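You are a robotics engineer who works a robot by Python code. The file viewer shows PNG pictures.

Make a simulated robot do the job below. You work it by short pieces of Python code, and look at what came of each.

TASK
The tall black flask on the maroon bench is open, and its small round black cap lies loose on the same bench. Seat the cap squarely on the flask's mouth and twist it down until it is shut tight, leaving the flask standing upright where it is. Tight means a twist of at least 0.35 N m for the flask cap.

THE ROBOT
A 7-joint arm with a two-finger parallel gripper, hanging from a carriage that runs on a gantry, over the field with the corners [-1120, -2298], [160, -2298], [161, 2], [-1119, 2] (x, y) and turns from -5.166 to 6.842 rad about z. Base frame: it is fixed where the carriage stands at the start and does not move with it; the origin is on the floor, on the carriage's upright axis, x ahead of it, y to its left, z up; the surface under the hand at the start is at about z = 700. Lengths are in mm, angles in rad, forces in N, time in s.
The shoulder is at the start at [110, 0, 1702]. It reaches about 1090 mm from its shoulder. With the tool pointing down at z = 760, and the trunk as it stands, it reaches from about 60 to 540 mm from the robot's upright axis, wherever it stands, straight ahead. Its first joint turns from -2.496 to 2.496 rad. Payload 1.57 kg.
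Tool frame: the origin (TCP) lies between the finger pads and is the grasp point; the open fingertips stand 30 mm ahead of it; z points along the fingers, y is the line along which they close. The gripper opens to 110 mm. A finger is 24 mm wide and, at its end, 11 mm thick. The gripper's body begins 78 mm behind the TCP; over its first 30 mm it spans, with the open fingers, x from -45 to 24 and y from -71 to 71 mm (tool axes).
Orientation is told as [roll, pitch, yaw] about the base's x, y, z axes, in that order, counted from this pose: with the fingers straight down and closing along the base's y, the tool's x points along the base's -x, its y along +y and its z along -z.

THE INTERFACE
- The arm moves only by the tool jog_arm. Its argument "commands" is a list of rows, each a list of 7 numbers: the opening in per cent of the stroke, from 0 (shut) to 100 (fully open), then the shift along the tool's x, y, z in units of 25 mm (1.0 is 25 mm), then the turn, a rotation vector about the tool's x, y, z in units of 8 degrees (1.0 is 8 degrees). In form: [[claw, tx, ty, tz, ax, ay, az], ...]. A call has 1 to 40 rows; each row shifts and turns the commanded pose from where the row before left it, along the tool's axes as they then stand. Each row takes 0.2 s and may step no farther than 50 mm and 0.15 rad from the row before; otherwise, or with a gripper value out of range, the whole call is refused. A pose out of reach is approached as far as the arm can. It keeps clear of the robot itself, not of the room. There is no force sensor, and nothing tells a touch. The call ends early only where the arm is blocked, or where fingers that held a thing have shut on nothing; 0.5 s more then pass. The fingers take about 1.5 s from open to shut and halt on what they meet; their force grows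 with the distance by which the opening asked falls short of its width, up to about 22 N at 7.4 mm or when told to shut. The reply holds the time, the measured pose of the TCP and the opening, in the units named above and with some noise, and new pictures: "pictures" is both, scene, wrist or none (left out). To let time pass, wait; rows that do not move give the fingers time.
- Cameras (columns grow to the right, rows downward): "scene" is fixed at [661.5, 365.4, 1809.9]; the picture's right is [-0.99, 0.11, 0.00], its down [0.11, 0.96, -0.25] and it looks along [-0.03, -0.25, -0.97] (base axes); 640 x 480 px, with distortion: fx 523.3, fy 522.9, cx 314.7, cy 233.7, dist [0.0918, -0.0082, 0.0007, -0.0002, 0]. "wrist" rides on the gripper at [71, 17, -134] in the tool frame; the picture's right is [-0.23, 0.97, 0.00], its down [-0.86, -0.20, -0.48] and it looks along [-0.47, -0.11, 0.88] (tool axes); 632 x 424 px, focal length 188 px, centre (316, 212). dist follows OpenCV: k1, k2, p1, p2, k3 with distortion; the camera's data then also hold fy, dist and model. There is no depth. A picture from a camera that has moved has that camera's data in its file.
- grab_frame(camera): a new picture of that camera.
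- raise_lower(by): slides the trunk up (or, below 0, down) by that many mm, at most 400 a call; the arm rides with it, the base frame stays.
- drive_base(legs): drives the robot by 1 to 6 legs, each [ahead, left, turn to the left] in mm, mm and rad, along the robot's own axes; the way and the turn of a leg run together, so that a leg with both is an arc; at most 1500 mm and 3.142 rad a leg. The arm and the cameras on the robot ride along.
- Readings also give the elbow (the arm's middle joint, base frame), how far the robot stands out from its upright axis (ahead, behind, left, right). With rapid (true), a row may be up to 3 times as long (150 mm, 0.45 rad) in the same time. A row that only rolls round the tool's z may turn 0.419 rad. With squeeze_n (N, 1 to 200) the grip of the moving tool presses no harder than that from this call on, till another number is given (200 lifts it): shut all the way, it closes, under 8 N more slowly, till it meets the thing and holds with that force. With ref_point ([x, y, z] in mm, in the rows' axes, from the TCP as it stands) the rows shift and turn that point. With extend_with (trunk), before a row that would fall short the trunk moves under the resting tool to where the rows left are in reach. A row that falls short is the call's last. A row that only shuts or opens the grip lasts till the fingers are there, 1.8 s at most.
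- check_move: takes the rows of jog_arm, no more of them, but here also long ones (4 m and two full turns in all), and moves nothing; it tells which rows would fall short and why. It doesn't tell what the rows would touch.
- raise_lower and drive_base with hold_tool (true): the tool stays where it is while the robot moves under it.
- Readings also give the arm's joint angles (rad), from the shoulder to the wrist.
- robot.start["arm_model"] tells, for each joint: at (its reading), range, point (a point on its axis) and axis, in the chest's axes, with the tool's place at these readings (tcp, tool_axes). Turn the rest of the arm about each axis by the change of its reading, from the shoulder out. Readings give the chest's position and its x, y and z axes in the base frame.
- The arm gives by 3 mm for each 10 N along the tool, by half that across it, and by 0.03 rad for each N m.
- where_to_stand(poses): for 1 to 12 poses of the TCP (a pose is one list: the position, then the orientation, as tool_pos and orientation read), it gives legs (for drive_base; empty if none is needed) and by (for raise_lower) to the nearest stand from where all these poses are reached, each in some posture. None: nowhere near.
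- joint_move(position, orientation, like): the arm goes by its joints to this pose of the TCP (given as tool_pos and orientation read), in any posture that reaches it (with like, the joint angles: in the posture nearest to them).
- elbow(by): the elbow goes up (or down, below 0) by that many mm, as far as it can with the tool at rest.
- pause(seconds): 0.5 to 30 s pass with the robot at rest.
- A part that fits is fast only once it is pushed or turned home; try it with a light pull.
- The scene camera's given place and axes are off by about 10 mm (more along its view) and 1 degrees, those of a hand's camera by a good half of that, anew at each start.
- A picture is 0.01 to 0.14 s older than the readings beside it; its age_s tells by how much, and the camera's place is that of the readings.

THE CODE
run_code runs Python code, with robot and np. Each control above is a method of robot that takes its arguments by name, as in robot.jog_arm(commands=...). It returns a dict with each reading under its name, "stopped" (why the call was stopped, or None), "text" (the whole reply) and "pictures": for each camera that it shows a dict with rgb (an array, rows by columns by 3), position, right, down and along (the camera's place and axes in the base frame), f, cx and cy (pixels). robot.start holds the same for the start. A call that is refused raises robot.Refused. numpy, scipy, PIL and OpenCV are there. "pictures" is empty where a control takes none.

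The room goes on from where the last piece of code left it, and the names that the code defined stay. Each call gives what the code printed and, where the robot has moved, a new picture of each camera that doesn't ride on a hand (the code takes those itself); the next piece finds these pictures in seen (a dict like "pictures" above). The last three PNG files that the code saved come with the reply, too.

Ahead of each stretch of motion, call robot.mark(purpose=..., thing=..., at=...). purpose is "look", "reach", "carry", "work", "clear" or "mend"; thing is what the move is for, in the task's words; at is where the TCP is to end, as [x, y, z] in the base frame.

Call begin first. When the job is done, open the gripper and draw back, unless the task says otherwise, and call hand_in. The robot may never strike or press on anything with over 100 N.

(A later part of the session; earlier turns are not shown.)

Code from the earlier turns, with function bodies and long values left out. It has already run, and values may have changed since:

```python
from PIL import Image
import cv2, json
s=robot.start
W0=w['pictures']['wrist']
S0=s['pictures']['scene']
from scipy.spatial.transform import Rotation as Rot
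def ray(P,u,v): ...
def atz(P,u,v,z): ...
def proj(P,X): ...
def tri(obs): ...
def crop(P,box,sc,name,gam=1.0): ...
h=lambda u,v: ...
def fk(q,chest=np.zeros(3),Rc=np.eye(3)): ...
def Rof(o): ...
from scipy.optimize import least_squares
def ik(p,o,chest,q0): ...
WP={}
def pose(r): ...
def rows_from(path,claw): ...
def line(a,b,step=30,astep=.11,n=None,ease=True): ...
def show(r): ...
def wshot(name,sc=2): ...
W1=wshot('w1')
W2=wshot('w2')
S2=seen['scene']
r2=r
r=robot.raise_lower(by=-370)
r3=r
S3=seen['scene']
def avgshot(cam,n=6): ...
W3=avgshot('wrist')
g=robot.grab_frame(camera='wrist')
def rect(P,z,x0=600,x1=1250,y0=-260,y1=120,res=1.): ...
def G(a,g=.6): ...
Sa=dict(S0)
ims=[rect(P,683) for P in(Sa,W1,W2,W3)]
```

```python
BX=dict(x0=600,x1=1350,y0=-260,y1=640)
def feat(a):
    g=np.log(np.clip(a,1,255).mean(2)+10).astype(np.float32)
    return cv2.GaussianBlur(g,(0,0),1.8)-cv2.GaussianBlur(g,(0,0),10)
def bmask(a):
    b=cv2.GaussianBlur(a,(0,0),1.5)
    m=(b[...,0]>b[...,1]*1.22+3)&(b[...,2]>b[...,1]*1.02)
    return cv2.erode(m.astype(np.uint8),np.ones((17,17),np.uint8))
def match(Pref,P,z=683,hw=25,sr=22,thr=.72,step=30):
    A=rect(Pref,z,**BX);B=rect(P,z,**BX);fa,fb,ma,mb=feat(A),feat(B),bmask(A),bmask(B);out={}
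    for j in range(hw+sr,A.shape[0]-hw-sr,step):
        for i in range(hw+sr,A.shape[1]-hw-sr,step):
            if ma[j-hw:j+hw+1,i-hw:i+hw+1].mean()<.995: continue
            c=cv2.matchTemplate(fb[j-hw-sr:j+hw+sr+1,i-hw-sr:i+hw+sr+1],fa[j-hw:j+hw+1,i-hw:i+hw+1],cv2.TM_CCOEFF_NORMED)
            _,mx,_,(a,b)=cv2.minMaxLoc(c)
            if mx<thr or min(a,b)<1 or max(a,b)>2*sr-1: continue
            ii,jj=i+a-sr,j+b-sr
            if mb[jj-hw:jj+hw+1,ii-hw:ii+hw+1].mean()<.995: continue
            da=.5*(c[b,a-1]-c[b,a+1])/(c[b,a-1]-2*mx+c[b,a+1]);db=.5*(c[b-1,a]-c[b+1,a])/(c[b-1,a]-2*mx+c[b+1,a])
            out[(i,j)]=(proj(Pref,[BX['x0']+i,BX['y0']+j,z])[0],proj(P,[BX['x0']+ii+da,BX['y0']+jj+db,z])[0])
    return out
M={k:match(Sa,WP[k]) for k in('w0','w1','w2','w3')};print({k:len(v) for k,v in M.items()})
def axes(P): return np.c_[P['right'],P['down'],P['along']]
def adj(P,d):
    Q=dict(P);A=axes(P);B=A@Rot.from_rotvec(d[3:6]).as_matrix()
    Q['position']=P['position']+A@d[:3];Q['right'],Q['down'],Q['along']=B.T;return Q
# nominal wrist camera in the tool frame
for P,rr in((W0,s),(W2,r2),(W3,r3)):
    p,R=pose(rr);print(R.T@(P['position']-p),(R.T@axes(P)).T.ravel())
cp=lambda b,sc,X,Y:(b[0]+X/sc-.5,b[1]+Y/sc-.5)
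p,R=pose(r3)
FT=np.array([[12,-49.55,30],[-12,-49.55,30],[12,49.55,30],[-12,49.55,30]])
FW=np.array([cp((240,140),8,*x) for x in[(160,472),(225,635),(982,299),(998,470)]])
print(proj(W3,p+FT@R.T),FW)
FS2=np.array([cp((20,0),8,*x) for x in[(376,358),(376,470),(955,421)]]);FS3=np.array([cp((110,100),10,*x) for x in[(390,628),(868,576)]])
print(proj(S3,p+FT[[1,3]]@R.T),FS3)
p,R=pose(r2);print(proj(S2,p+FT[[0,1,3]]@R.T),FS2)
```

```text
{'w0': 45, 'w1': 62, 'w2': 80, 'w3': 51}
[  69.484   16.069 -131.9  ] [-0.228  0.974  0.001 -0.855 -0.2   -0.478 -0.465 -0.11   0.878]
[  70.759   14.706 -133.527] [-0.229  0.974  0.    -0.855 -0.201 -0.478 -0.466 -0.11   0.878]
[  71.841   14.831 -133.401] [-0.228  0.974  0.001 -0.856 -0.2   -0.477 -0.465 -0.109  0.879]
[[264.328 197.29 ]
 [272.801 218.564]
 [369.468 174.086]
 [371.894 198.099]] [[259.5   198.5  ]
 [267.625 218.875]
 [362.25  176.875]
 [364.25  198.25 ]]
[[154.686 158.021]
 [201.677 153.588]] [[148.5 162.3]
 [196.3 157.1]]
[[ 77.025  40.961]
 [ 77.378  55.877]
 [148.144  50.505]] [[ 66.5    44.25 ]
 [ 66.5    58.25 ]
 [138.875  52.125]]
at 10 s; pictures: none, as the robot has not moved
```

```python
def resid(x,full=False):
    dw,ds,zt=x[:6],x[6:12],x[12];pe=x[13:37].reshape(4,6);fw,fz,fg=x[37:40]
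    out=[]
    Sx=adj(Sa,ds)
    for i,k in enumerate(M):
        Wx=adj(adj(WP[k],pe[i]),dw)
        a,b=MA[k]
        d=a@axes(Sx).T;X=Sx['position']+d*((zt-Sx['position'][2])/d[:,2])[:,None]
        out.append(((proj(Wx,X)-b)/(.7 if k=='w3' else .4)).ravel())
    F=FT*[fw/12,1,fz/30]+np.sign(FT)*[0,fg,0]
    out.append((proj(adj(WT,dw),F)-FW).ravel()/.5)
    p,R=pose(r2);out.append((proj(Sx,p+F[[0,1,3]]@R.T)-FS2).ravel()/1.)
    p,R=pose(r3);out.append((proj(Sx,p+F[[1,3]]@R.T)-FS3).ravel()/.8)
    out+= [dw/np.r_[[5]*3,[.01]*3],ds/np.r_[8,8,15,[.017]*3],(pe/np.r_[[.8]*3,[.002]*3]).ravel(),np.array([(fw-12)/1,(fz-30)/.7,fg/.5])]
    return out if full else np.concatenate(out)
WT=dict(position=np.array([71,16.5,-134.]),right=np.array([-.2284,.9736,0.0003]),down=np.array([-.8553,-.2004,-.4778]),along=np.array([-.4652,-.1094,.8784]),f=188.4,cx=316.,cy=212.)
MA={k:(np.array([axes(Sa).T@ray(Sa,*a)[1] for a,b in v.values()]),np.array([b for a,b in v.values()])) for k,v in M.items()}
x0=np.r_[np.zeros(12),683,np.zeros(24),12,30,0]
sol=least_squares(resid,x0,loss='soft_l1',x_scale='jac');x=sol.x
sd=np.sqrt(np.diag(np.linalg.inv(sol.jac.T@sol.jac)))
print(x[:6],x[6:12],x[12],x[37:]);print(x[13:37].reshape(4,6));print(sd[:13])
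o=resid(x,True);print([round(float(np.median(abs(a))),2) for a in o]);print(o[4],o[5],o[6])
DW,DS,ZT=x[:6],x[6:12],x[12]
C={k:adj(adj(WP[k],x[13+6*i:19+6*i]),DW) for i,k in enumerate(M)};SC=adj(Sa,DS)
def circ(P,uv,z):
    X=np.array([atz(P,u,v,z)[:2] for u,v in uv]);r=least_squares(lambda c:np.linalg.norm(X-c[:2],axis=1)-c[2],np.r_[X.mean(0),25]);return r.x,round(float(r.fun.std()),2)
e3=[cp((240,140),8,*a) for a in[(463,350),(865,350),(665,165),(670,546),(525,212),(805,212),(520,490),(810,488)]]
es=[cp((110,100),10,*a) for a in[(592,620),(860,620),(730,498),(728,743),(632,533),(825,537),(632,708),(822,707)]]
for z in(700,705,710,715,720):print(z,circ(C['w3'],e3,z),circ(SC,es,z))
print(atz(C['w3'],*cp((240,140),8,660,126),ZT),atz(SC,*cp((110,100),10,880,660),ZT))
```

```text
[ 4.783 -1.313 -4.497  0.002 -0.002 -0.007] [ 8.827 -2.02  15.277  0.007 -0.002  0.004] 697.1055541192794 [11.457 30.026  0.233]
[[ 0.158 -0.083 -0.108  0.     0.001  0.   ]
 [ 0.912 -0.107 -0.021 -0.    -0.    -0.   ]
 [ 0.231 -0.344 -0.268  0.001  0.001 -0.001]
 [ 0.376 -0.846  0.119  0.001 -0.     0.   ]]
[0.491 0.57  1.307 0.002 0.002 0.003 2.301 2.308 2.21  0.002 0.002 0.003
 1.629]
[0.14, 0.18, 0.16, 0.23, 0.4, 0.35, 0.55, 0.49, 0.32, 0.21, 0.47]
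[-0.131  0.519 -0.28  -0.668 -1.019 -0.008  0.205  1.733] [ 0.085 -0.327  0.367  0.109  0.48   0.445] [ 0.73  -0.374  0.749  0.212]
700 (array([ 892.733, -110.565,   32.182]), 0.3) (array([ 896.547, -129.314,   29.53 ]), 0.58)
705 (array([ 892.467, -112.417,   31.473]), 0.3) (array([ 895.431, -127.079,   29.395]), 0.57)
710 (array([ 892.202, -114.269,   30.765]), 0.29) (array([ 894.316, -124.843,   29.26 ]), 0.57)
715 (array([ 891.936, -116.121,   30.056]), 0.28) (array([ 893.2  , -122.607,   29.125]), 0.57)
720 (array([ 891.67 , -117.973,   29.348]), 0.28) (array([ 892.084, -120.371,   28.991]), 0.57)
[ 885.519 -146.71   697.106] [ 863.93  -117.21   697.106]
at 10 s; pictures: none, as the robot has not moved
```

```python
robot.mark(purpose='reach',thing='flask cap',at=[891.6,-119,733])
tgt=(np.array([891.6,-119,733.]),Rof([0,0,1.57]))
cur=(np.array([901.3,-120.3,790.6]),Rof([0.001,-0.002,1.569]))
rows=rows_from(line(cur,tgt,n=7),72)
print(robot.check_move(commands=rows)['text'])
r=robot.jog_arm(commands=rows);show(r);r4=r
W4=avgshot('wrist');WP['w4']=W4
crop(W4,(240,150,400,250),8,'a.png',0.55)
p,R=pose(r);print(R.T@(W4['position']-p))
```

```text
every row is in reach
{'stopped': None, 'time_s': 11.8, 'tool_pos': [890.2, -119.2, 733.9], 'orientation': [0.001, -0.003, 1.568], 'finger_gap': 79.2, 'joint angles': [-0.272, 0.524, 0.321, -0.096, 0.002, -0.394, -1.936], 'elbow': [716.2, -54.4, 1118.6], 'chest position': [154.9, -0.3, 1245.8]}
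[0. 0. 0.] 3.9181694275907444
[  72.846   15.228 -132.304]
at 12 s; pictures: scene, a.png
```

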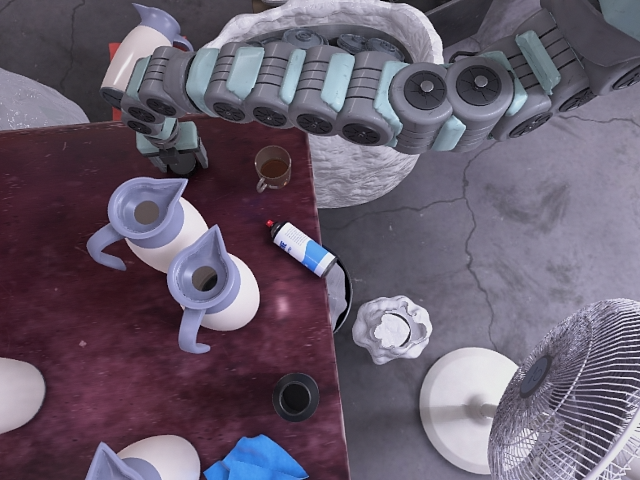

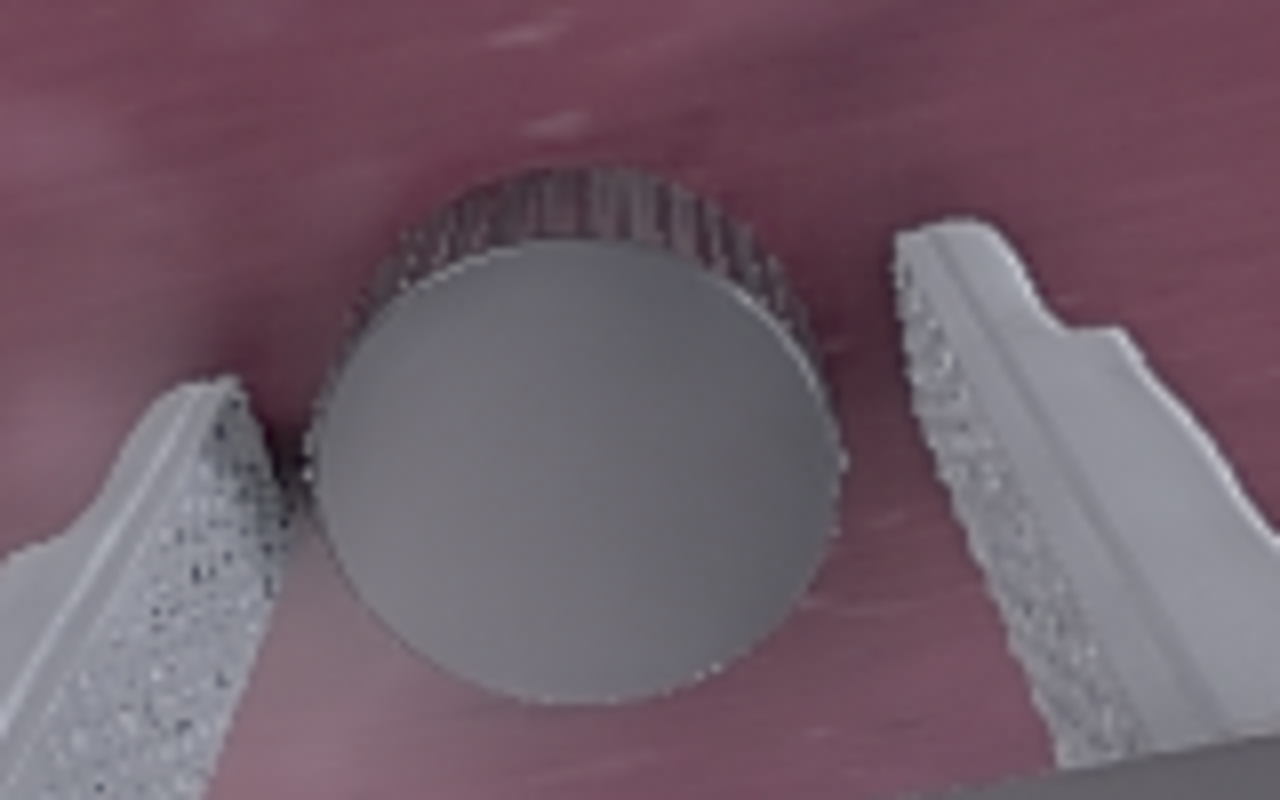

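```python
WTC=adj(WT,DW)
e4=[cp((240,150),8,*a) for a in[(309,470),(843,465),(565,240),(580,705),(400,298),(750,303),(385,630),(770,630)]]
for z in(6,9,12,15):print(z,circ(WTC,e4,z))
C['w4']=adj(W4,DW)
for z in(718,721,724,727):print(z,circ(C['w4'],e4,z),circ(C['w3'],e3,z))
b4=[cp((240,150),8,*a) for a in[(405,232),(480,183),(570,166),(660,180),(740,228)]]
for z in(30,33,36,39):print(z,np.array([atz(WTC,u,v,z)[:2] for u,v in b4]).ravel())
print(proj(WTC,[[11.5,-39.8,30],[-11.5,-39.8,30],[11.5,39.8,30]]),[cp((240,150),8,*a) for a in[(238,376),(292,535),(895,236)]])
```

```text
6 (array([-0.512,  0.154, 28.312]), 0.24)
9 (array([-2.053, -0.302, 28.905]), 0.24)
12 (array([-3.594, -0.757, 29.498]), 0.25)
15 (array([-5.136, -1.212, 30.09 ]), 0.25)
718 (array([ 892.12 , -116.315,   29.935]), 0.24) (array([ 891.776, -117.232,   29.631]), 0.28)
721 (array([ 891.671, -117.865,   29.342]), 0.24) (array([ 891.617, -118.344,   29.206]), 0.28)
724 (array([ 891.223, -119.416,   28.749]), 0.23) (array([ 891.457, -119.455,   28.781]), 0.27)
727 (array([ 890.774, -120.966,   28.155]), 0.23) (array([ 891.298, -120.566,   28.356]), 0.27)
30 [ 24.497 -14.7    28.147  -4.744  27.787   5.673  23.963  15.231  16.42
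  23.025]
33 [ 23.625 -15.357  27.341  -5.222  26.974   5.382  23.082  15.111  15.403
  23.045]
36 [ 22.753 -16.013  26.535  -5.7    26.161   5.091  22.2    14.992  14.387
  23.065]
39 [ 21.881 -16.669  25.728  -6.178  25.348   4.8    21.319  14.872  13.37
  23.085]
[[269.111 196.656]
 [276.705 216.743]
 [350.892 179.156]] [(269.25, 196.5), (276.0, 216.375), (351.375, 179.0)]
at 12 s; pictures: none, as the robot has not moved
```

```python
robot.mark(purpose='reach',thing='flask cap',at=[891,-117.5,733])
r=robot.jog_arm(commands=[[0,-1.8/25,0,0,0,0,0],[0,0,0,0,0,0,0],[0,0,0,0,0,0,0]]);show(r);r5=r
W5=avgshot('wrist');WP['w5']=W5
crop(W5,(240,150,400,250),8,'a.png',0.55)
```

```text
{'stopped': None, 'time_s': 13.3, 'tool_pos': [891.0, -117.0, 733.8], 'orientation': [0.001, -0.003, 1.568], 'finger_gap': 57.4, 'joint angles': [-0.276, 0.525, 0.321, -0.098, -0.002, -0.394, -1.932], 'elbow': [717.2, -54.3, 1119.6], 'chest position': [154.9, -0.3, 1245.8]}
[0. 0. 0.] 2.9910706441991213
at 13 s; pictures: scene, a.png
```

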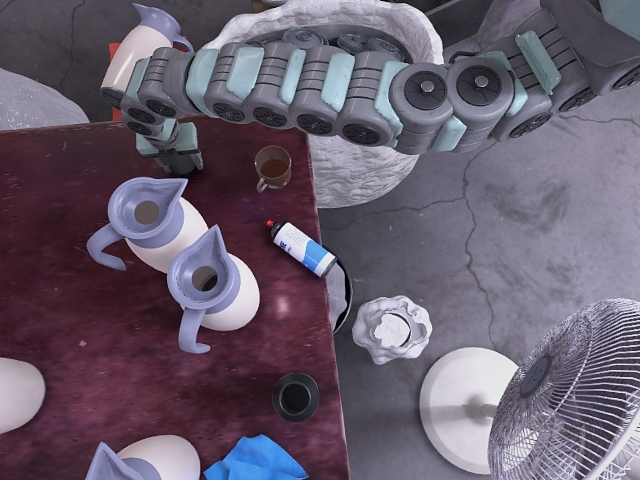

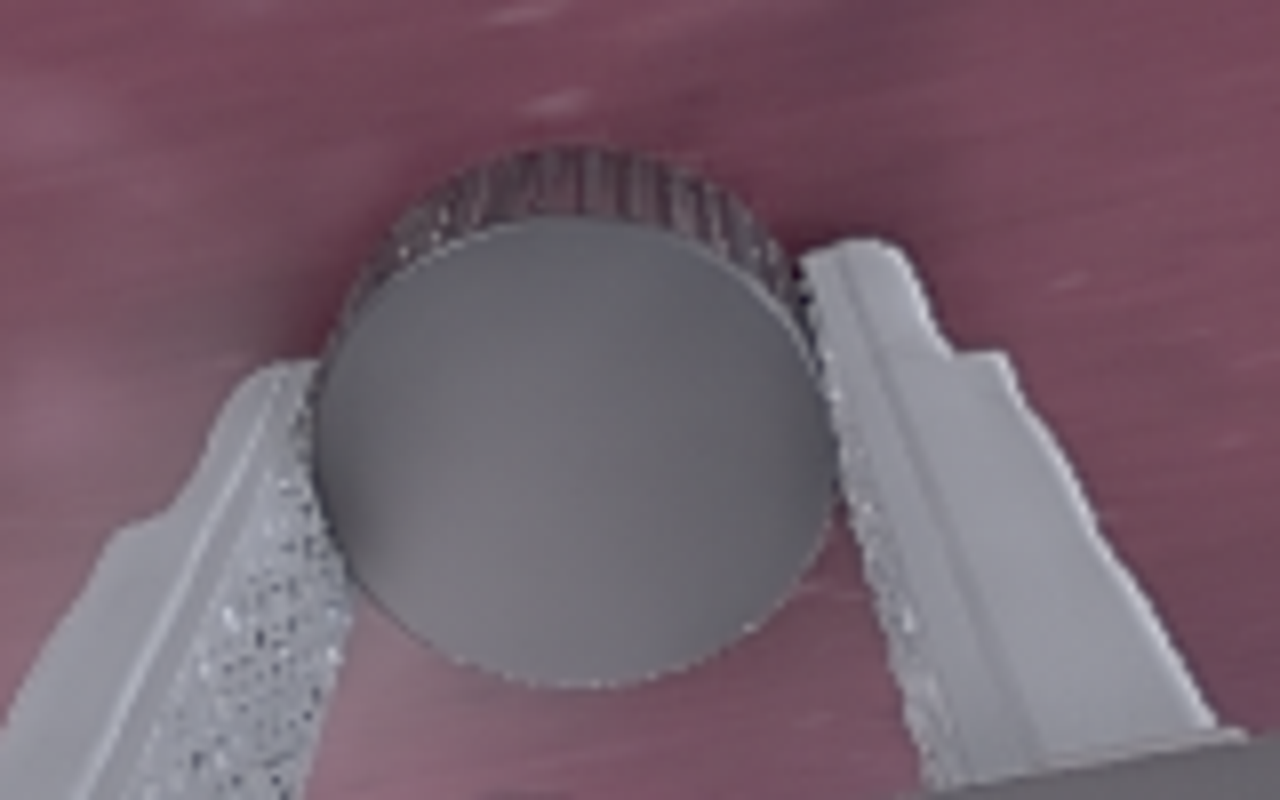

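```python
e5=[cp((240,150),8,*a) for a in[(313,445),(838,445),(570,218),(585,688),(400,278),(750,281),(385,613),(770,613)]]
print(circ(WTC,e5,9))
fo=[cp((256,360),10,*a) for a in[(161,378),(635,372),(400,126),(398,622),(230,200),(567,198),(230,550),(567,548)]]
fm=[cp((256,360),10,*a) for a in[(232,385),(552,380),(392,208),(385,560),(278,262),(506,260),(275,508),(502,505)]]
for z in(900,940,980,1020):print(z,circ(SC,fo,z),circ(SC,fm,z))
fb=[cp((512,30),8,*a) for a in[(440,340),(380,364),(320,410),(280,470),(268,520),(280,565),(310,582)]]
print(circ(C['w0'],fb,697))
for a in[(500,331),(940,262),(330,582),(940,565)]:
    o,d=ray(C['w0'],*cp((512,30),8,*a));n=np.array([-d[1],d[0]]);n/=np.linalg.norm(n);print(n@(np.array([690,391])-o[:2]))
print('spouts',tri([(SC,*h(375,359)),(C['w1'],*h(1012,238)),(C['w2'],*h(730,451))]),tri([(SC,*h(434,450)),(C['w1'],*h(1140,150)),(C['w0'],*h(1082,341))]),atz(SC,*h(205,885),975))
```

```text
(array([ 0.22 ,  0.247, 28.656]), 0.07)
900 (array([690.044, 391.872,  38.148]), 0.25) (array([691.401, 393.5  ,  26.305]), 0.35)
940 (array([688.349, 390.477,  36.445]), 0.23) (array([689.645, 392.032,  25.13 ]), 0.34)
980 (array([686.653, 389.082,  34.741]), 0.22) (array([687.889, 390.564,  23.955]), 0.32)
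1020 (array([684.958, 387.688,  33.037]), 0.21) (array([686.133, 389.097,  22.78 ]), 0.3)
(array([689.669, 395.422,  36.186]), 0.32)
-37.113790065489354
-37.63145626714941
34.68364454072502
35.34694959761779
spouts (array([829.948,  26.673, 975.522]), [1.5, 0.4, 1.0]) (array([786.146, 110.355, 976.969]), [0.8, 1.9, 2.2]) [967.291 415.542 975.   ]
at 13 s; pictures: none, as the robot has not moved
```

```python
robot.mark(purpose='carry',thing='flask cap',at=[700,295,1072])
r=robot.raise_lower(by=335);show(r);r6=r
W6=avgshot('wrist');WP['w6']=W6
a=pose(r);y0=r['orientation'][2]
t=np.linspace(0,1,17);t=.5*t+.5*t*t*(3-2*t)
P0,P1,P2=a[0],np.array([735,90,1075.]),np.array([700,295,1072.])
path=[a]+[((1-k)**2*P0+2*k*(1-k)*P1+k*k*P2,Rof([0,0,y0+(2.95-y0)*k])) for k in t[1:]]
rows=rows_from(path,0);c=robot.check_move(commands=rows);print(c['text'])
if 'every row' in c['text'] and r['finger_gap']>55 and r['tool_pos'][2]>1060:
    r=robot.jog_arm(commands=rows);print(r['text']);r7=r
    W7=avgshot('wrist',10);WP['w7']=W7
    crop(W7,(0,0,632,424),2,'a.png',0.8)
```

```text
{'stopped': None, 'time_s': 16.9, 'tool_pos': [891.6, -117.7, 868.0], 'orientation': [0.0, -0.003, 1.568], 'finger_gap': 57.4, 'joint angles': [-0.302, 0.538, 0.342, -0.105, -0.03, -0.396, -1.937], 'elbow': [714.8, -48.8, 1254.4], 'chest position': [154.7, -0.0, 1366.8]}
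[0. 0. 0.] 4.36520163200273
would fall short: row 4, 5, 6, 7, 8, 9, 10 (row 4: joint 3, 6 at its end (1 is at the shoulder); short by 7.0 mm and 0.017 rad; the last pose is in reach with the trunk moved by 200.0 mm; with extend_with the robot looks for a place from which the rows are in reach)
at 17 s; pictures: scene
```

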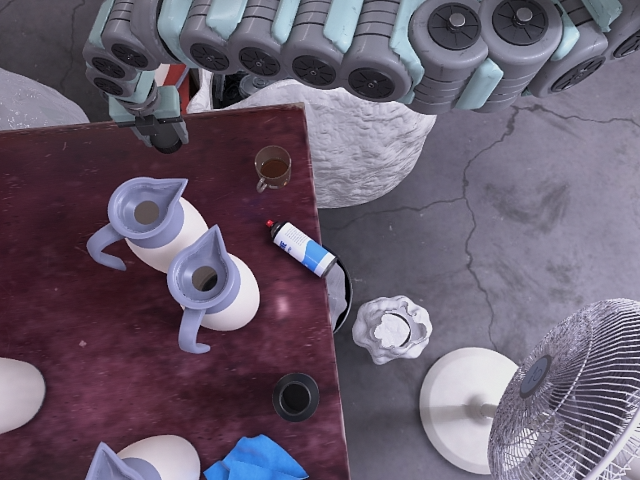

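```python
print(r6['text']);print(r6.keys())
P=avgshot('wrist');print(P['position'],W6['position']);crop(P,(0,0,632,424),2,'a.png',0.8)
```

```text
time_s: 16.9
tool_pos: [891.6, -117.7, 868.0]
orientation: [0.0, -0.003, 1.568]
finger_gap: 57.4
joint angles: [-0.302, 0.538, 0.342, -0.105, -0.03, -0.396, -1.937]
elbow: [714.8, -48.8, 1254.4]
out of reach, approached as far as the arm can: row 1
trunk travel left (down, up): [-304.0, 291.0]
robot x, y, heading: [159.0, 3.4, 0.003]
stands out: [800.0, 140.0, 114.0, 215.0]
chest position: [154.7, -0.0, 1366.8]
chest axes: [[1.0, 0.0015, 0.0], [-0.0015, 1.0, 0.0], [0.0, 0.0, 1.0]]
dict_keys(['stopped', 'text', 'time_s', 'tool_pos', 'orientation', 'finger_gap', 'joint angles', 'elbow', 'out of reach, approached as far as the arm can', 'trunk travel left (down, up)', 'robot x, y, heading', 'stands out', 'chest position', 'chest axes', 'pictures'])
[0. 0. 0.] 3.8566997958333524
[ 876.2 -190.   999.6] [ 876.2 -190.   999.6]
at 17 s; pictures: a.png
```

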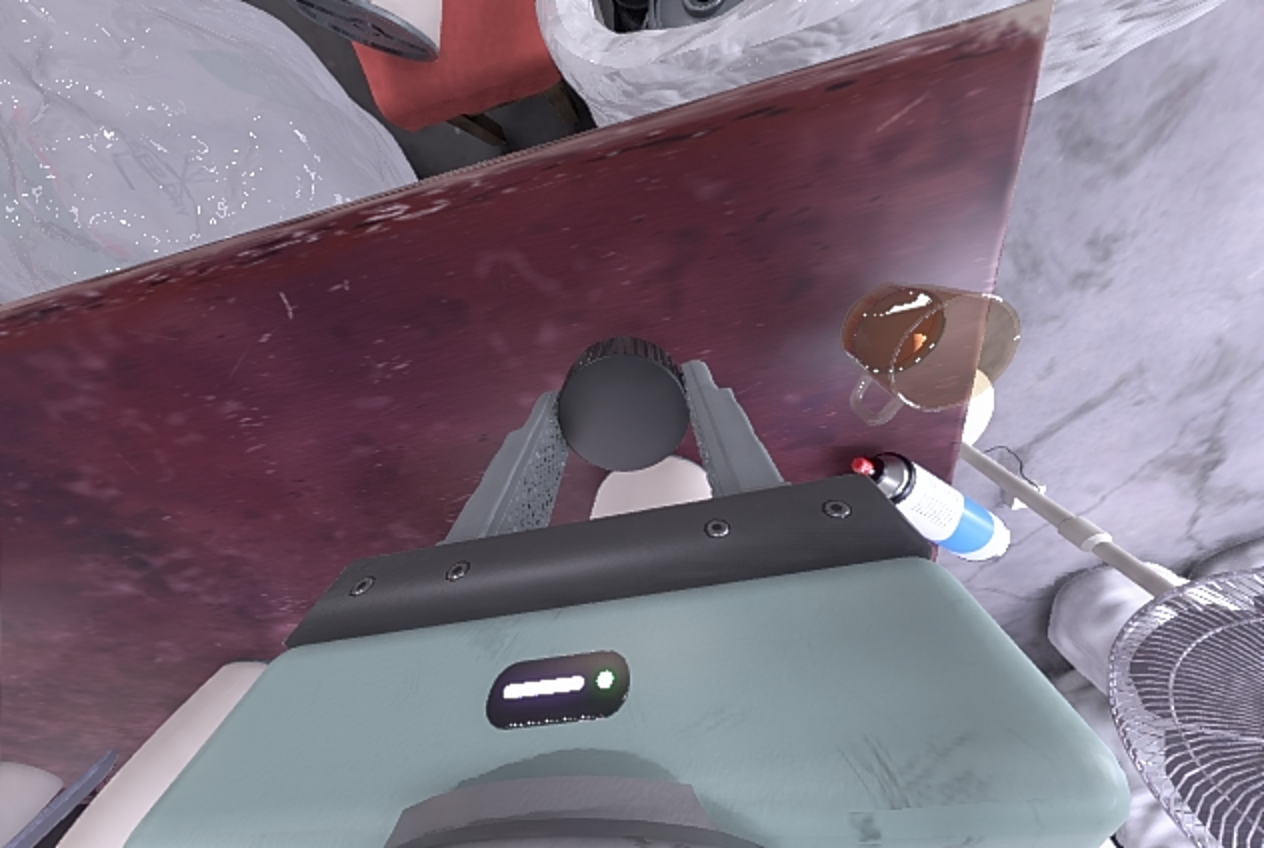

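```python
robot.mark(purpose='carry',thing='flask cap',at=[891,-118,1066])
r=robot.raise_lower(by=198);print(r['text']);r6b=r
```

```text
time_s: 19.8
tool_pos: [892.1, -116.6, 1064.6]
orientation: [0.0, -0.003, 1.568]
finger_gap: 57.4
joint angles: [-0.295, 0.536, 0.337, -0.103, -0.023, -0.396, -1.936]
elbow: [717.0, -49.3, 1450.0]
trunk travel left (down, up): [-502.0, 93.0]
robot x, y, heading: [159.0, 3.4, 0.003]
stands out: [800.0, 140.0, 113.0, 215.0]
chest position: [154.5, -0.0, 1565.0]
chest axes: [[1.0, 0.0015, 0.0], [-0.0015, 1.0, 0.0], [0.0, 0.0, 1.0]]
at 20 s; pictures: scene
```

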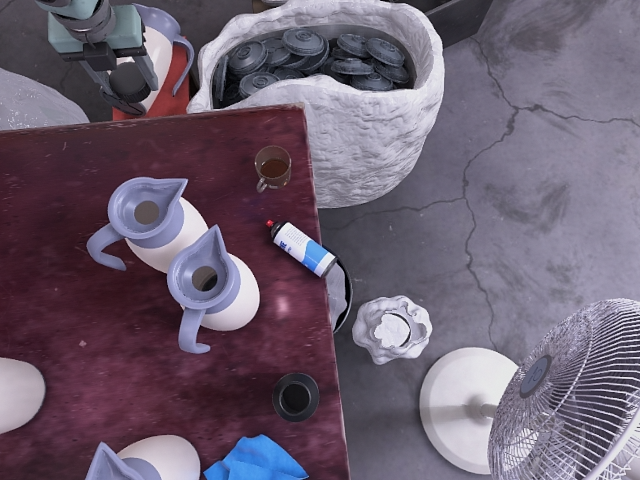

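```python
S6b=seen['scene'];WP['w6b']=avgshot('wrist')
a=pose(r);y0=r['orientation'][2]
def carry(P1,P2=np.array([705,295,1066.]),y1=2.95):
    return [a]+[((1-k)**2*a[0]+2*k*(1-k)*P1+k*k*P2,Rof([0,0,y0+(y1-y0)*k])) for k in t[1:]]
for px in(735,800,850):
    path=carry(np.array([px,110,1072.]))
    full=path+[(np.array([688,391,1030.]),Rof([0,0,3.1])),(np.array([688,391,980.]),Rof([0,0,3.1]))]+[(np.array([688,391,980.]),Rof([0,0,3.1-k])) for k in(1,2,3,4,5,5.5)]
    print(px,robot.check_move(commands=rows_from(full,0))['text'])
```

```text
[0. 0. 0.] 3.6900111934777264
735 every row is in reach
800 every row is in reach
850 every row is in reach
at 20 s; pictures: scene
```

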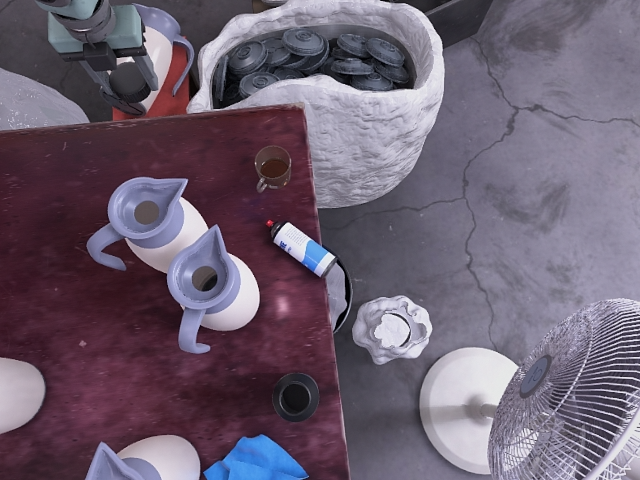

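```python
robot.mark(purpose='carry',thing='flask cap',at=[710,300,1066])
rows=rows_from(carry(np.array([790,110,1072.]),np.array([710,300,1066.])),0)
r=robot.jog_arm(commands=rows);print(r['text']);r7=r
W7=avgshot('wrist',10);WP['w7']=W7
crop(W7,(0,0,632,424),2,'a.png',0.8)
```

```text
time_s: 24.8
tool_pos: [708.8, 298.0, 1065.7]
orientation: [0.002, -0.002, 2.952]
finger_gap: 57.4
joint angles: [-1.03, 0.192, 0.478, 0.356, 0.887, -0.686, -2.058]
elbow: [572.5, 131.3, 1306.0]
joints allow a turn about the tool's z of: [5.061, -0.873]
trunk travel left (down, up): [-502.0, 93.0]
robot x, y, heading: [159.0, 3.4, 0.003]
stands out: [646.0, 140.0, 365.0, 104.0]
chest position: [155.5, -0.6, 1565.7]
chest axes: [[1.0, 0.0014, 0.0], [-0.0014, 1.0, 0.0], [0.0, 0.0, 1.0]]
[0. 0. 0.] 3.8831311136028033
at 25 s; pictures: scene, a.png
```

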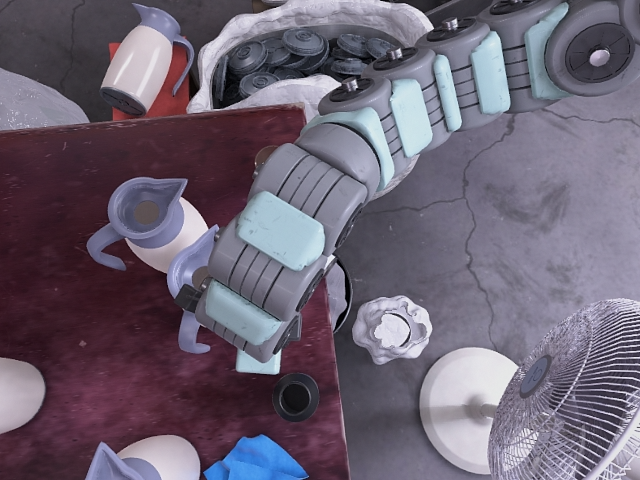

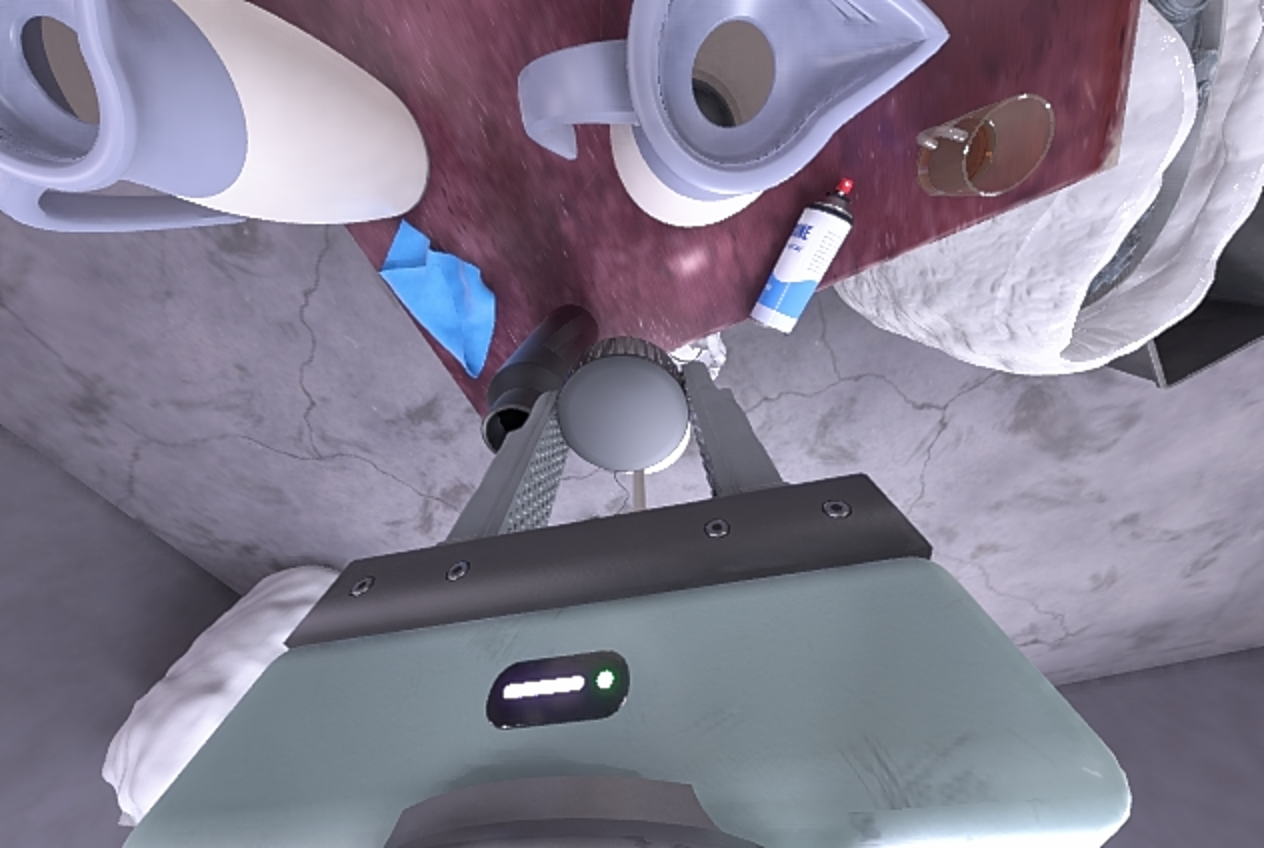

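```python
S7=seen['scene']
def refit(keys):
    global M,MA,DW,DS,ZT,C,SC,WTC,x
    for k in keys:
        M[k]=match(SC,adj(WP[k],DW),z=ZT,sr=10)
    MA={k:(np.array([axes(Sa).T@ray(Sa,*a)[1] for a,b in v.values()]),np.array([b for a,b in v.values()])) for k,v in M.items()}
    n=len(M)
    def res(x,full=False):
        dw,ds,zt=x[:6],x[6:12],x[12];fw,fz,fg=x[13:16];pe=x[16:].reshape(n,6);out=[];Sx=adj(Sa,ds)
        for i,k in enumerate(M):
            Wx=adj(adj(WP[k],pe[i]),dw);a,b=MA[k]
            d=a@axes(Sx).T;X=Sx['position']+d*((zt-Sx['position'][2])/d[:,2])[:,None]
            out.append(((proj(Wx,X)-b)/(.7 if k in('w3','w4') else .4)).ravel())
        F=FT*[fw/12,1,fz/30]+np.sign(FT)*[0,fg,0]
        out.append((proj(adj(WT,dw),F)-FW).ravel()/.5)
        p,R=pose(r2);out.append((proj(Sx,p+F[[0,1,3]]@R.T)-FS2).ravel()/1.)
        p,R=pose(r3);out.append((proj(Sx,p+F[[1,3]]@R.T)-FS3).ravel()/.8)
        out+= [dw/np.r_[[5]*3,[.01]*3],ds/np.r_[8,8,15,[.017]*3],(pe/np.r_[[.8]*3,[.001]*3]).ravel(),np.array([(fw-12)/1,(fz-30)/.7,fg/.5])]
        return out if full else np.concatenate(out)
    sol=least_squares(res,np.r_[DW,DS,ZT,11.5,30,0,np.zeros(6*n)],loss='soft_l1',x_scale='jac');x=sol.x
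    DW,DS,ZT=x[:6],x[6:12],x[12];print({k:len(v) for k,v in M.items()});print(DW,DS,ZT,x[13:16]);print(x[16:].reshape(n,6));print([round(float(np.median(abs(a))),2) for a in res(x,True)])
    C={k:adj(adj(WP[k],x[16+6*i:22+6*i]),DW) for i,k in enumerate(M)};SC=adj(Sa,DS);WTC=adj(WT,DW)
refit(['w4','w6','w6b','w7'])
crop(W7,(225,145,315,235),11,'a.png',0.5)
```

```text
{'w0': 45, 'w1': 62, 'w2': 80, 'w3': 51, 'w4': 41, 'w6': 66, 'w6b': 76, 'w7': 29}
[ 5.067 -1.307 -4.057  0.002 -0.004 -0.005] [ 6.453 -2.543 16.072  0.006 -0.001  0.007] 697.3099645179602 [11.39  30.021  0.148]
[[ 0.942 -0.208 -0.105  0.     0.001  0.   ]
 [ 1.242 -0.295  0.037 -0.    -0.     0.   ]
 [ 0.402 -0.698 -0.095  0.     0.001 -0.001]
 [ 0.292 -0.895 -0.122  0.     0.     0.   ]
 [-0.84   0.001  0.668 -0.    -0.001 -0.   ]
 [ 0.224 -0.239 -0.218  0.    -0.     0.001]
 [-0.151  0.109 -0.29  -0.    -0.     0.   ]
 [ 0.198  0.518  0.048 -0.     0.    -0.   ]]
[0.12, 0.17, 0.16, 0.23, 0.16, 0.14, 0.12, 0.11, 0.41, 0.32, 0.56, 0.45, 0.37, 0.27, 0.3]
at 25 s; pictures: a.png
```

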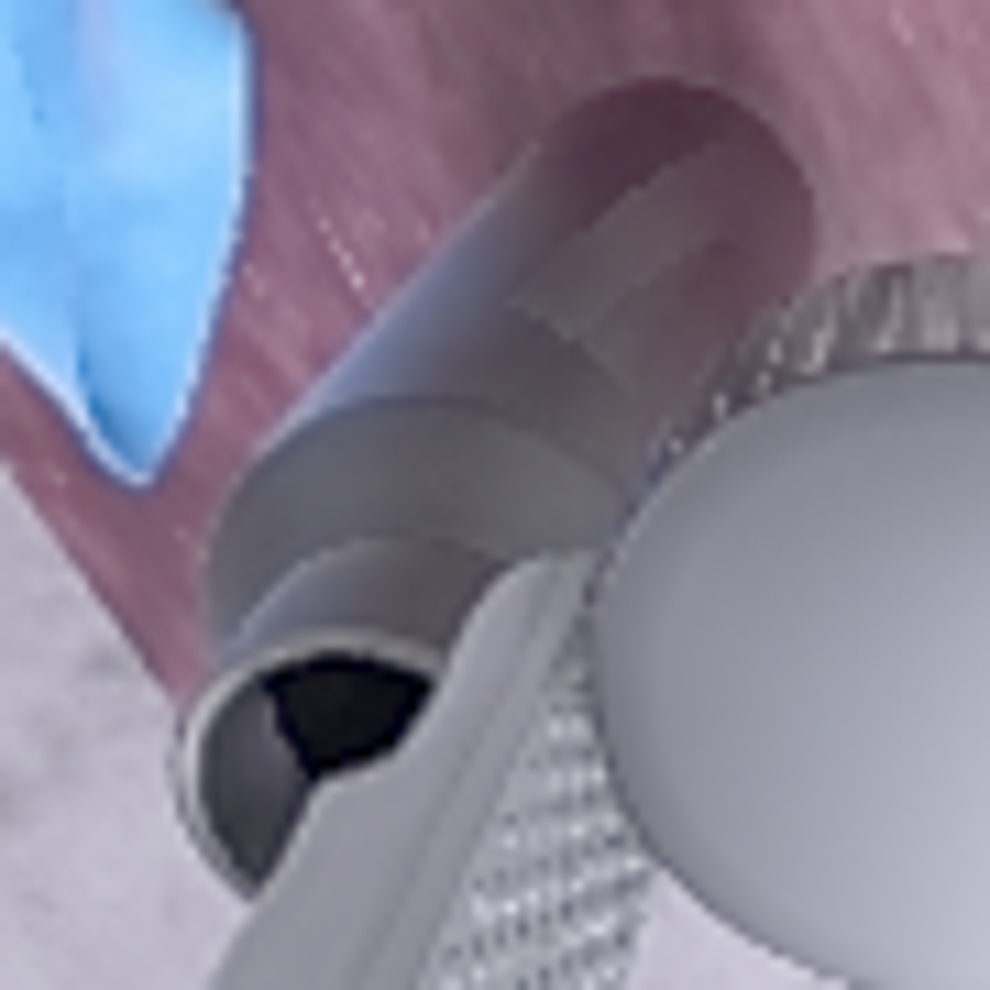

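```python
f7=lambda L:[cp((225,145),11,*a) for a in L]
rim=f7([(442,655),(390,632),(335,626),(275,641),(220,680),(183,735),(176,785),(195,845),(240,898)])
neck=f7([(500,562),(450,541),(390,536),(330,551),(270,595)])
sh=f7([(620,495),(560,443),(490,411),(420,399),(350,409),(280,449),(228,510),(205,590)])
ft=f7([(560,130),(600,95),(660,79),(720,93),(775,135),(810,195),(814,245)])
print('foot',circ(C['w7'],ft,ZT))
for z in(920,930,940,950):print('sh',z,circ(C['w7'],sh,z),circ(SC,fo,z))
for z in(945,955,965):print('neck',z,circ(C['w7'],neck,z))
for z in(965,975,985):print('rim',z,circ(C['w7'],rim,z),circ(SC,fm,z))
```

```text
foot (array([692.206, 390.756,  34.4  ]), 0.25)
sh 920 (array([690.431, 393.628,  35.389]), 0.34) (array([691.004, 390.868,  37.27 ]), 0.24)
sh 930 (array([693.543, 388.949,  34.133]), 0.33) (array([690.585, 390.512,  36.844]), 0.24)
sh 940 (array([696.656, 384.269,  32.877]), 0.31) (array([690.166, 390.155,  36.418]), 0.23)
sh 950 (array([699.768, 379.589,  31.622]), 0.3) (array([689.748, 389.798,  35.992]), 0.23)
neck 945 (array([689.59 , 390.655,  24.833]), 0.12)
neck 955 (array([693.038, 385.636,  23.866]), 0.12)
neck 965 (array([696.486, 380.617,  22.899]), 0.11)
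rim 965 (array([686.273, 395.062,  25.311]), 0.34) (array([690.381, 390.768,  24.377]), 0.33)
rim 975 (array([690.152, 389.432,  24.242]), 0.33) (array([689.948, 390.393,  24.084]), 0.32)
rim 985 (array([694.031, 383.803,  23.173]), 0.31) (array([689.514, 390.019,  23.79 ]), 0.32)
at 25 s; pictures: none, as the robot has not moved
```

```python
robot.mark(purpose='carry',thing='flask cap',at=[690.3,390.4,1022])
a=pose(r7);a=(np.array([709.2,298.8,1065.7]),a[1])
tt=np.linspace(0,1,10);tt=.5*tt+.5*tt*tt*(3-2*tt)
P1=np.array([692,382,1062.]);P2=np.array([690.3,390.4,1022.])
path=[a]+[((1-k)**2*a[0]+2*k*(1-k)*P1+k*k*P2,Rof([0,0,2.952+(3.75-2.952)*k])) for k in tt[1:]]
rows=rows_from(path,0);c=robot.check_move(commands=rows);print(c['text'])
if 'every row' in c['text']:
    r=robot.jog_arm(commands=rows);print(r['text']);r8=r
    W8=avgshot('wrist',10);WP['w8']=W8
    crop(W8,(265,125,365,245),9,'a.png',0.5)
    crop(W8,(0,0,632,424),2,'b.png',0.8)
```

```text
every row is in reach
time_s: 27.0
tool_pos: [691.4, 391.6, 1022.5]
orientation: [0.002, 0.003, -2.536]
finger_gap: 57.4
joint angles: [-1.274, 0.241, 0.422, 0.25, 0.627, -0.62, -2.909]
elbow: [546.0, 229.3, 1294.7]
joints allow a turn about the tool's z of: [6.283, 0.0]
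trunk travel left (down, up): [-502.0, 93.0]
robot x, y, heading: [159.0, 3.4, 0.003]
stands out: [627.0, 140.0, 457.0, 100.0]
chest position: [156.0, -1.1, 1563.2]
chest axes: [[1.0, 0.0015, -0.0001], [-0.0015, 1.0, -0.0001], [0.0001, 0.0001, 1.0]]
[0. 0. 0.] 5.4143753364055005
at 27 s; pictures: scene, a.png, b.png
```

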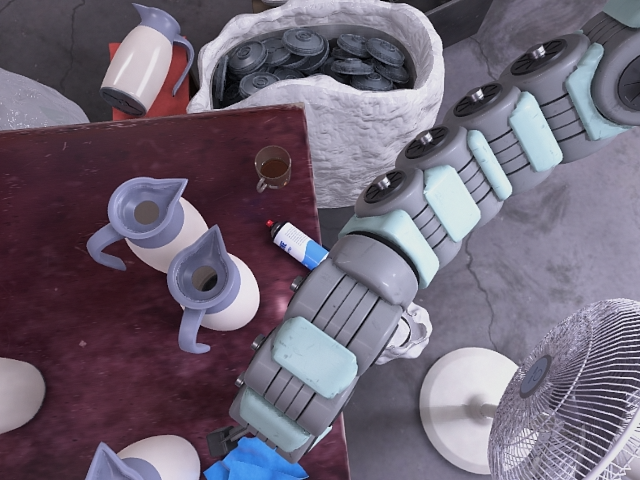

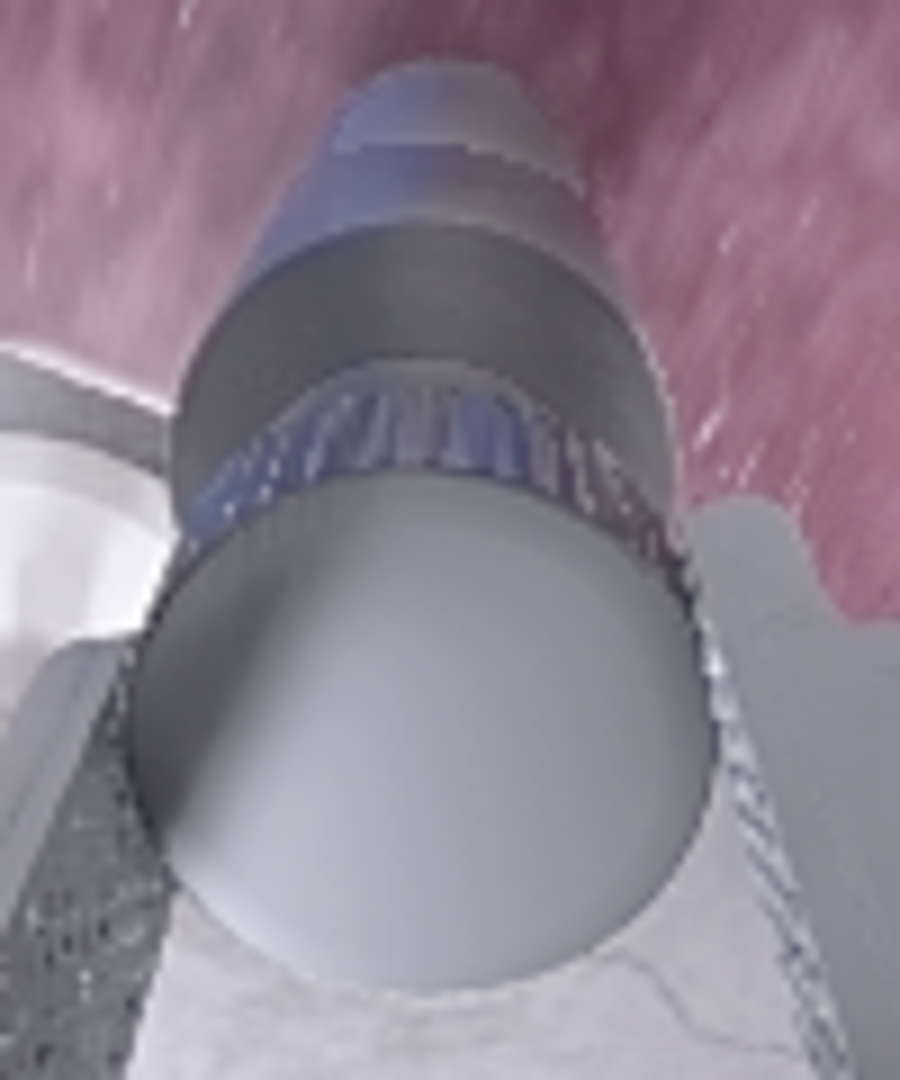

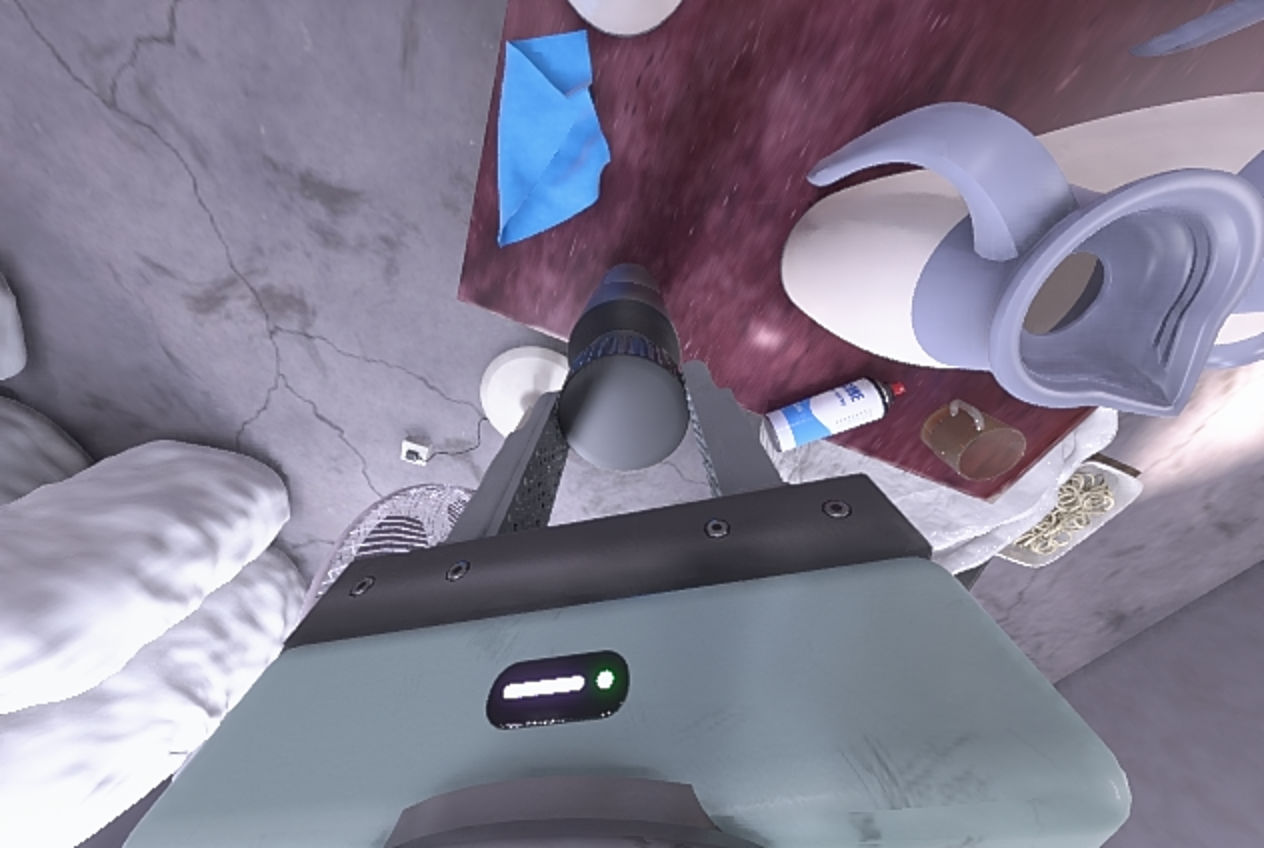

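```python
f8=lambda L:[cp((265,125),9,*a) for a in L]
sh8=f8([(172,490),(171,440),(190,365),(240,294),(320,240),(430,220),(530,246),(610,307),(660,390),(676,470)])
nk8=f8([(290,405),(350,371),(420,358),(490,373),(545,410)])
ft8=f8([(345,100),(385,70),(440,58),(495,68),(535,102)])
top8=f8([(133,740),(718,730),(425,472),(435,995),(200,565),(650,562),(215,920),(640,910)])
print('cap',circ(WTC,top8,9))
for z in(91,94,97,100):print('sh',z,circ(WTC,sh8,z))
for z in(72,75,78):print('nk',z,circ(WTC,nk8,z),atz(WTC,*nk8[2],z))
C8=adj(W8,DW)
for z in(922,926,930):print('sh',z,circ(C8,sh8,z),circ(C['w7'],sh,z))
print(circ(C8,ft8,ZT),circ(WTC,ft8,324))
p,R=pose(r8);print(R.T@(W8['position']-p))
for rr in(s,r2,r3,r4,r5,r6,r6b,r7,r8):
    P,Rr,_=fk(rr['joint angles'],np.array(rr['chest position']),np.array(rr['chest axes']).T);print(P-rr['tool_pos'])
```

```text
cap (array([ 0.428,  0.57 , 28.372]), 0.27)
sh 91 (array([ 1.355, -1.778, 35.063]), 0.12)
sh 94 (array([ 0.414, -2.092, 35.524]), 0.12)
sh 97 (array([-0.527, -2.407, 35.986]), 0.12)
sh 100 (array([-1.468, -2.722, 36.447]), 0.13)
nk 72 (array([-0.236, -2.234, 23.73 ]), 0.09) [22.79   3.728 72.   ]
nk 75 (array([-1.285, -2.584, 24.07 ]), 0.09) [22.072  3.463 75.   ]
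nk 78 (array([-2.335, -2.934, 24.411]), 0.09) [21.353  3.199 78.   ]
sh 922 (array([690.836, 390.852,  36.33 ]), 0.12) (array([691.053, 392.692,  35.137]), 0.34)
sh 926 (array([692.104, 391.218,  35.715]), 0.12) (array([692.298, 390.821,  34.635]), 0.33)
sh 930 (array([693.372, 391.585,  35.1  ]), 0.12) (array([693.543, 388.949,  34.133]), 0.33)
(array([693.249, 393.434,  33.46 ]), 0.24) (array([ 2.039, -3.301, 33.463]), 0.24)
[  71.567   19.742 -132.547]
[-1.44  -1.715 -1.924]
[-15.15   -7.322  17.457]
[-13.089  -7.896  16.449]
[-9.126 -7.2   22.384]
[-11.637  -6.604  22.531]
[-15.596  -4.909  22.332]
[-14.111  -6.381  22.642]
[ 29.415 -44.371 -27.604]
[ 26.501 -17.437 -26.607]
at 27 s; pictures: none, as the robot has not moved
```

```python
robot.mark(purpose='carry',thing='flask cap',at=[689.8,392.9,1003])
mm=lambda x,y,z,a=0,c=0:[c,x/25,y/25,z/25,0,0,a/8]
r=robot.jog_arm(commands=[mm(-.4,-1.5,3),mm(-.1,-.6,4),mm(0,0,3.5),mm(0,0,3),mm(0,0,3),mm(0,0,3)]);print(r['text']);r9=r
W9=avgshot('wrist',10);print(W9['position']-W8['position'])
crop(W9,(265,125,365,245),9,'a.png',0.5)
```

```text
time_s: 28.6
tool_pos: [689.2, 392.8, 1003.4]
orientation: [-0.004, 0.003, -2.54]
finger_gap: 57.4
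joint angles: [-1.278, 0.241, 0.407, 0.234, 0.595, -0.6, -2.923]
elbow: [539.5, 233.1, 1285.8]
joints allow a turn about the tool's z of: [6.283, 0.0]
trunk travel left (down, up): [-502.0, 93.0]
robot x, y, heading: [159.0, 3.4, 0.003]
stands out: [626.0, 140.0, 458.0, 100.0]
chest position: [156.1, -1.1, 1563.2]
chest axes: [[1.0, 0.0015, 0.0], [-0.0015, 1.0, 0.0], [0.0, 0.0, 1.0]]
[0. 0. 0.] 4.815387679499479
[ -1.3   1.7 -20.7]
at 29 s; pictures: scene, a.png
```

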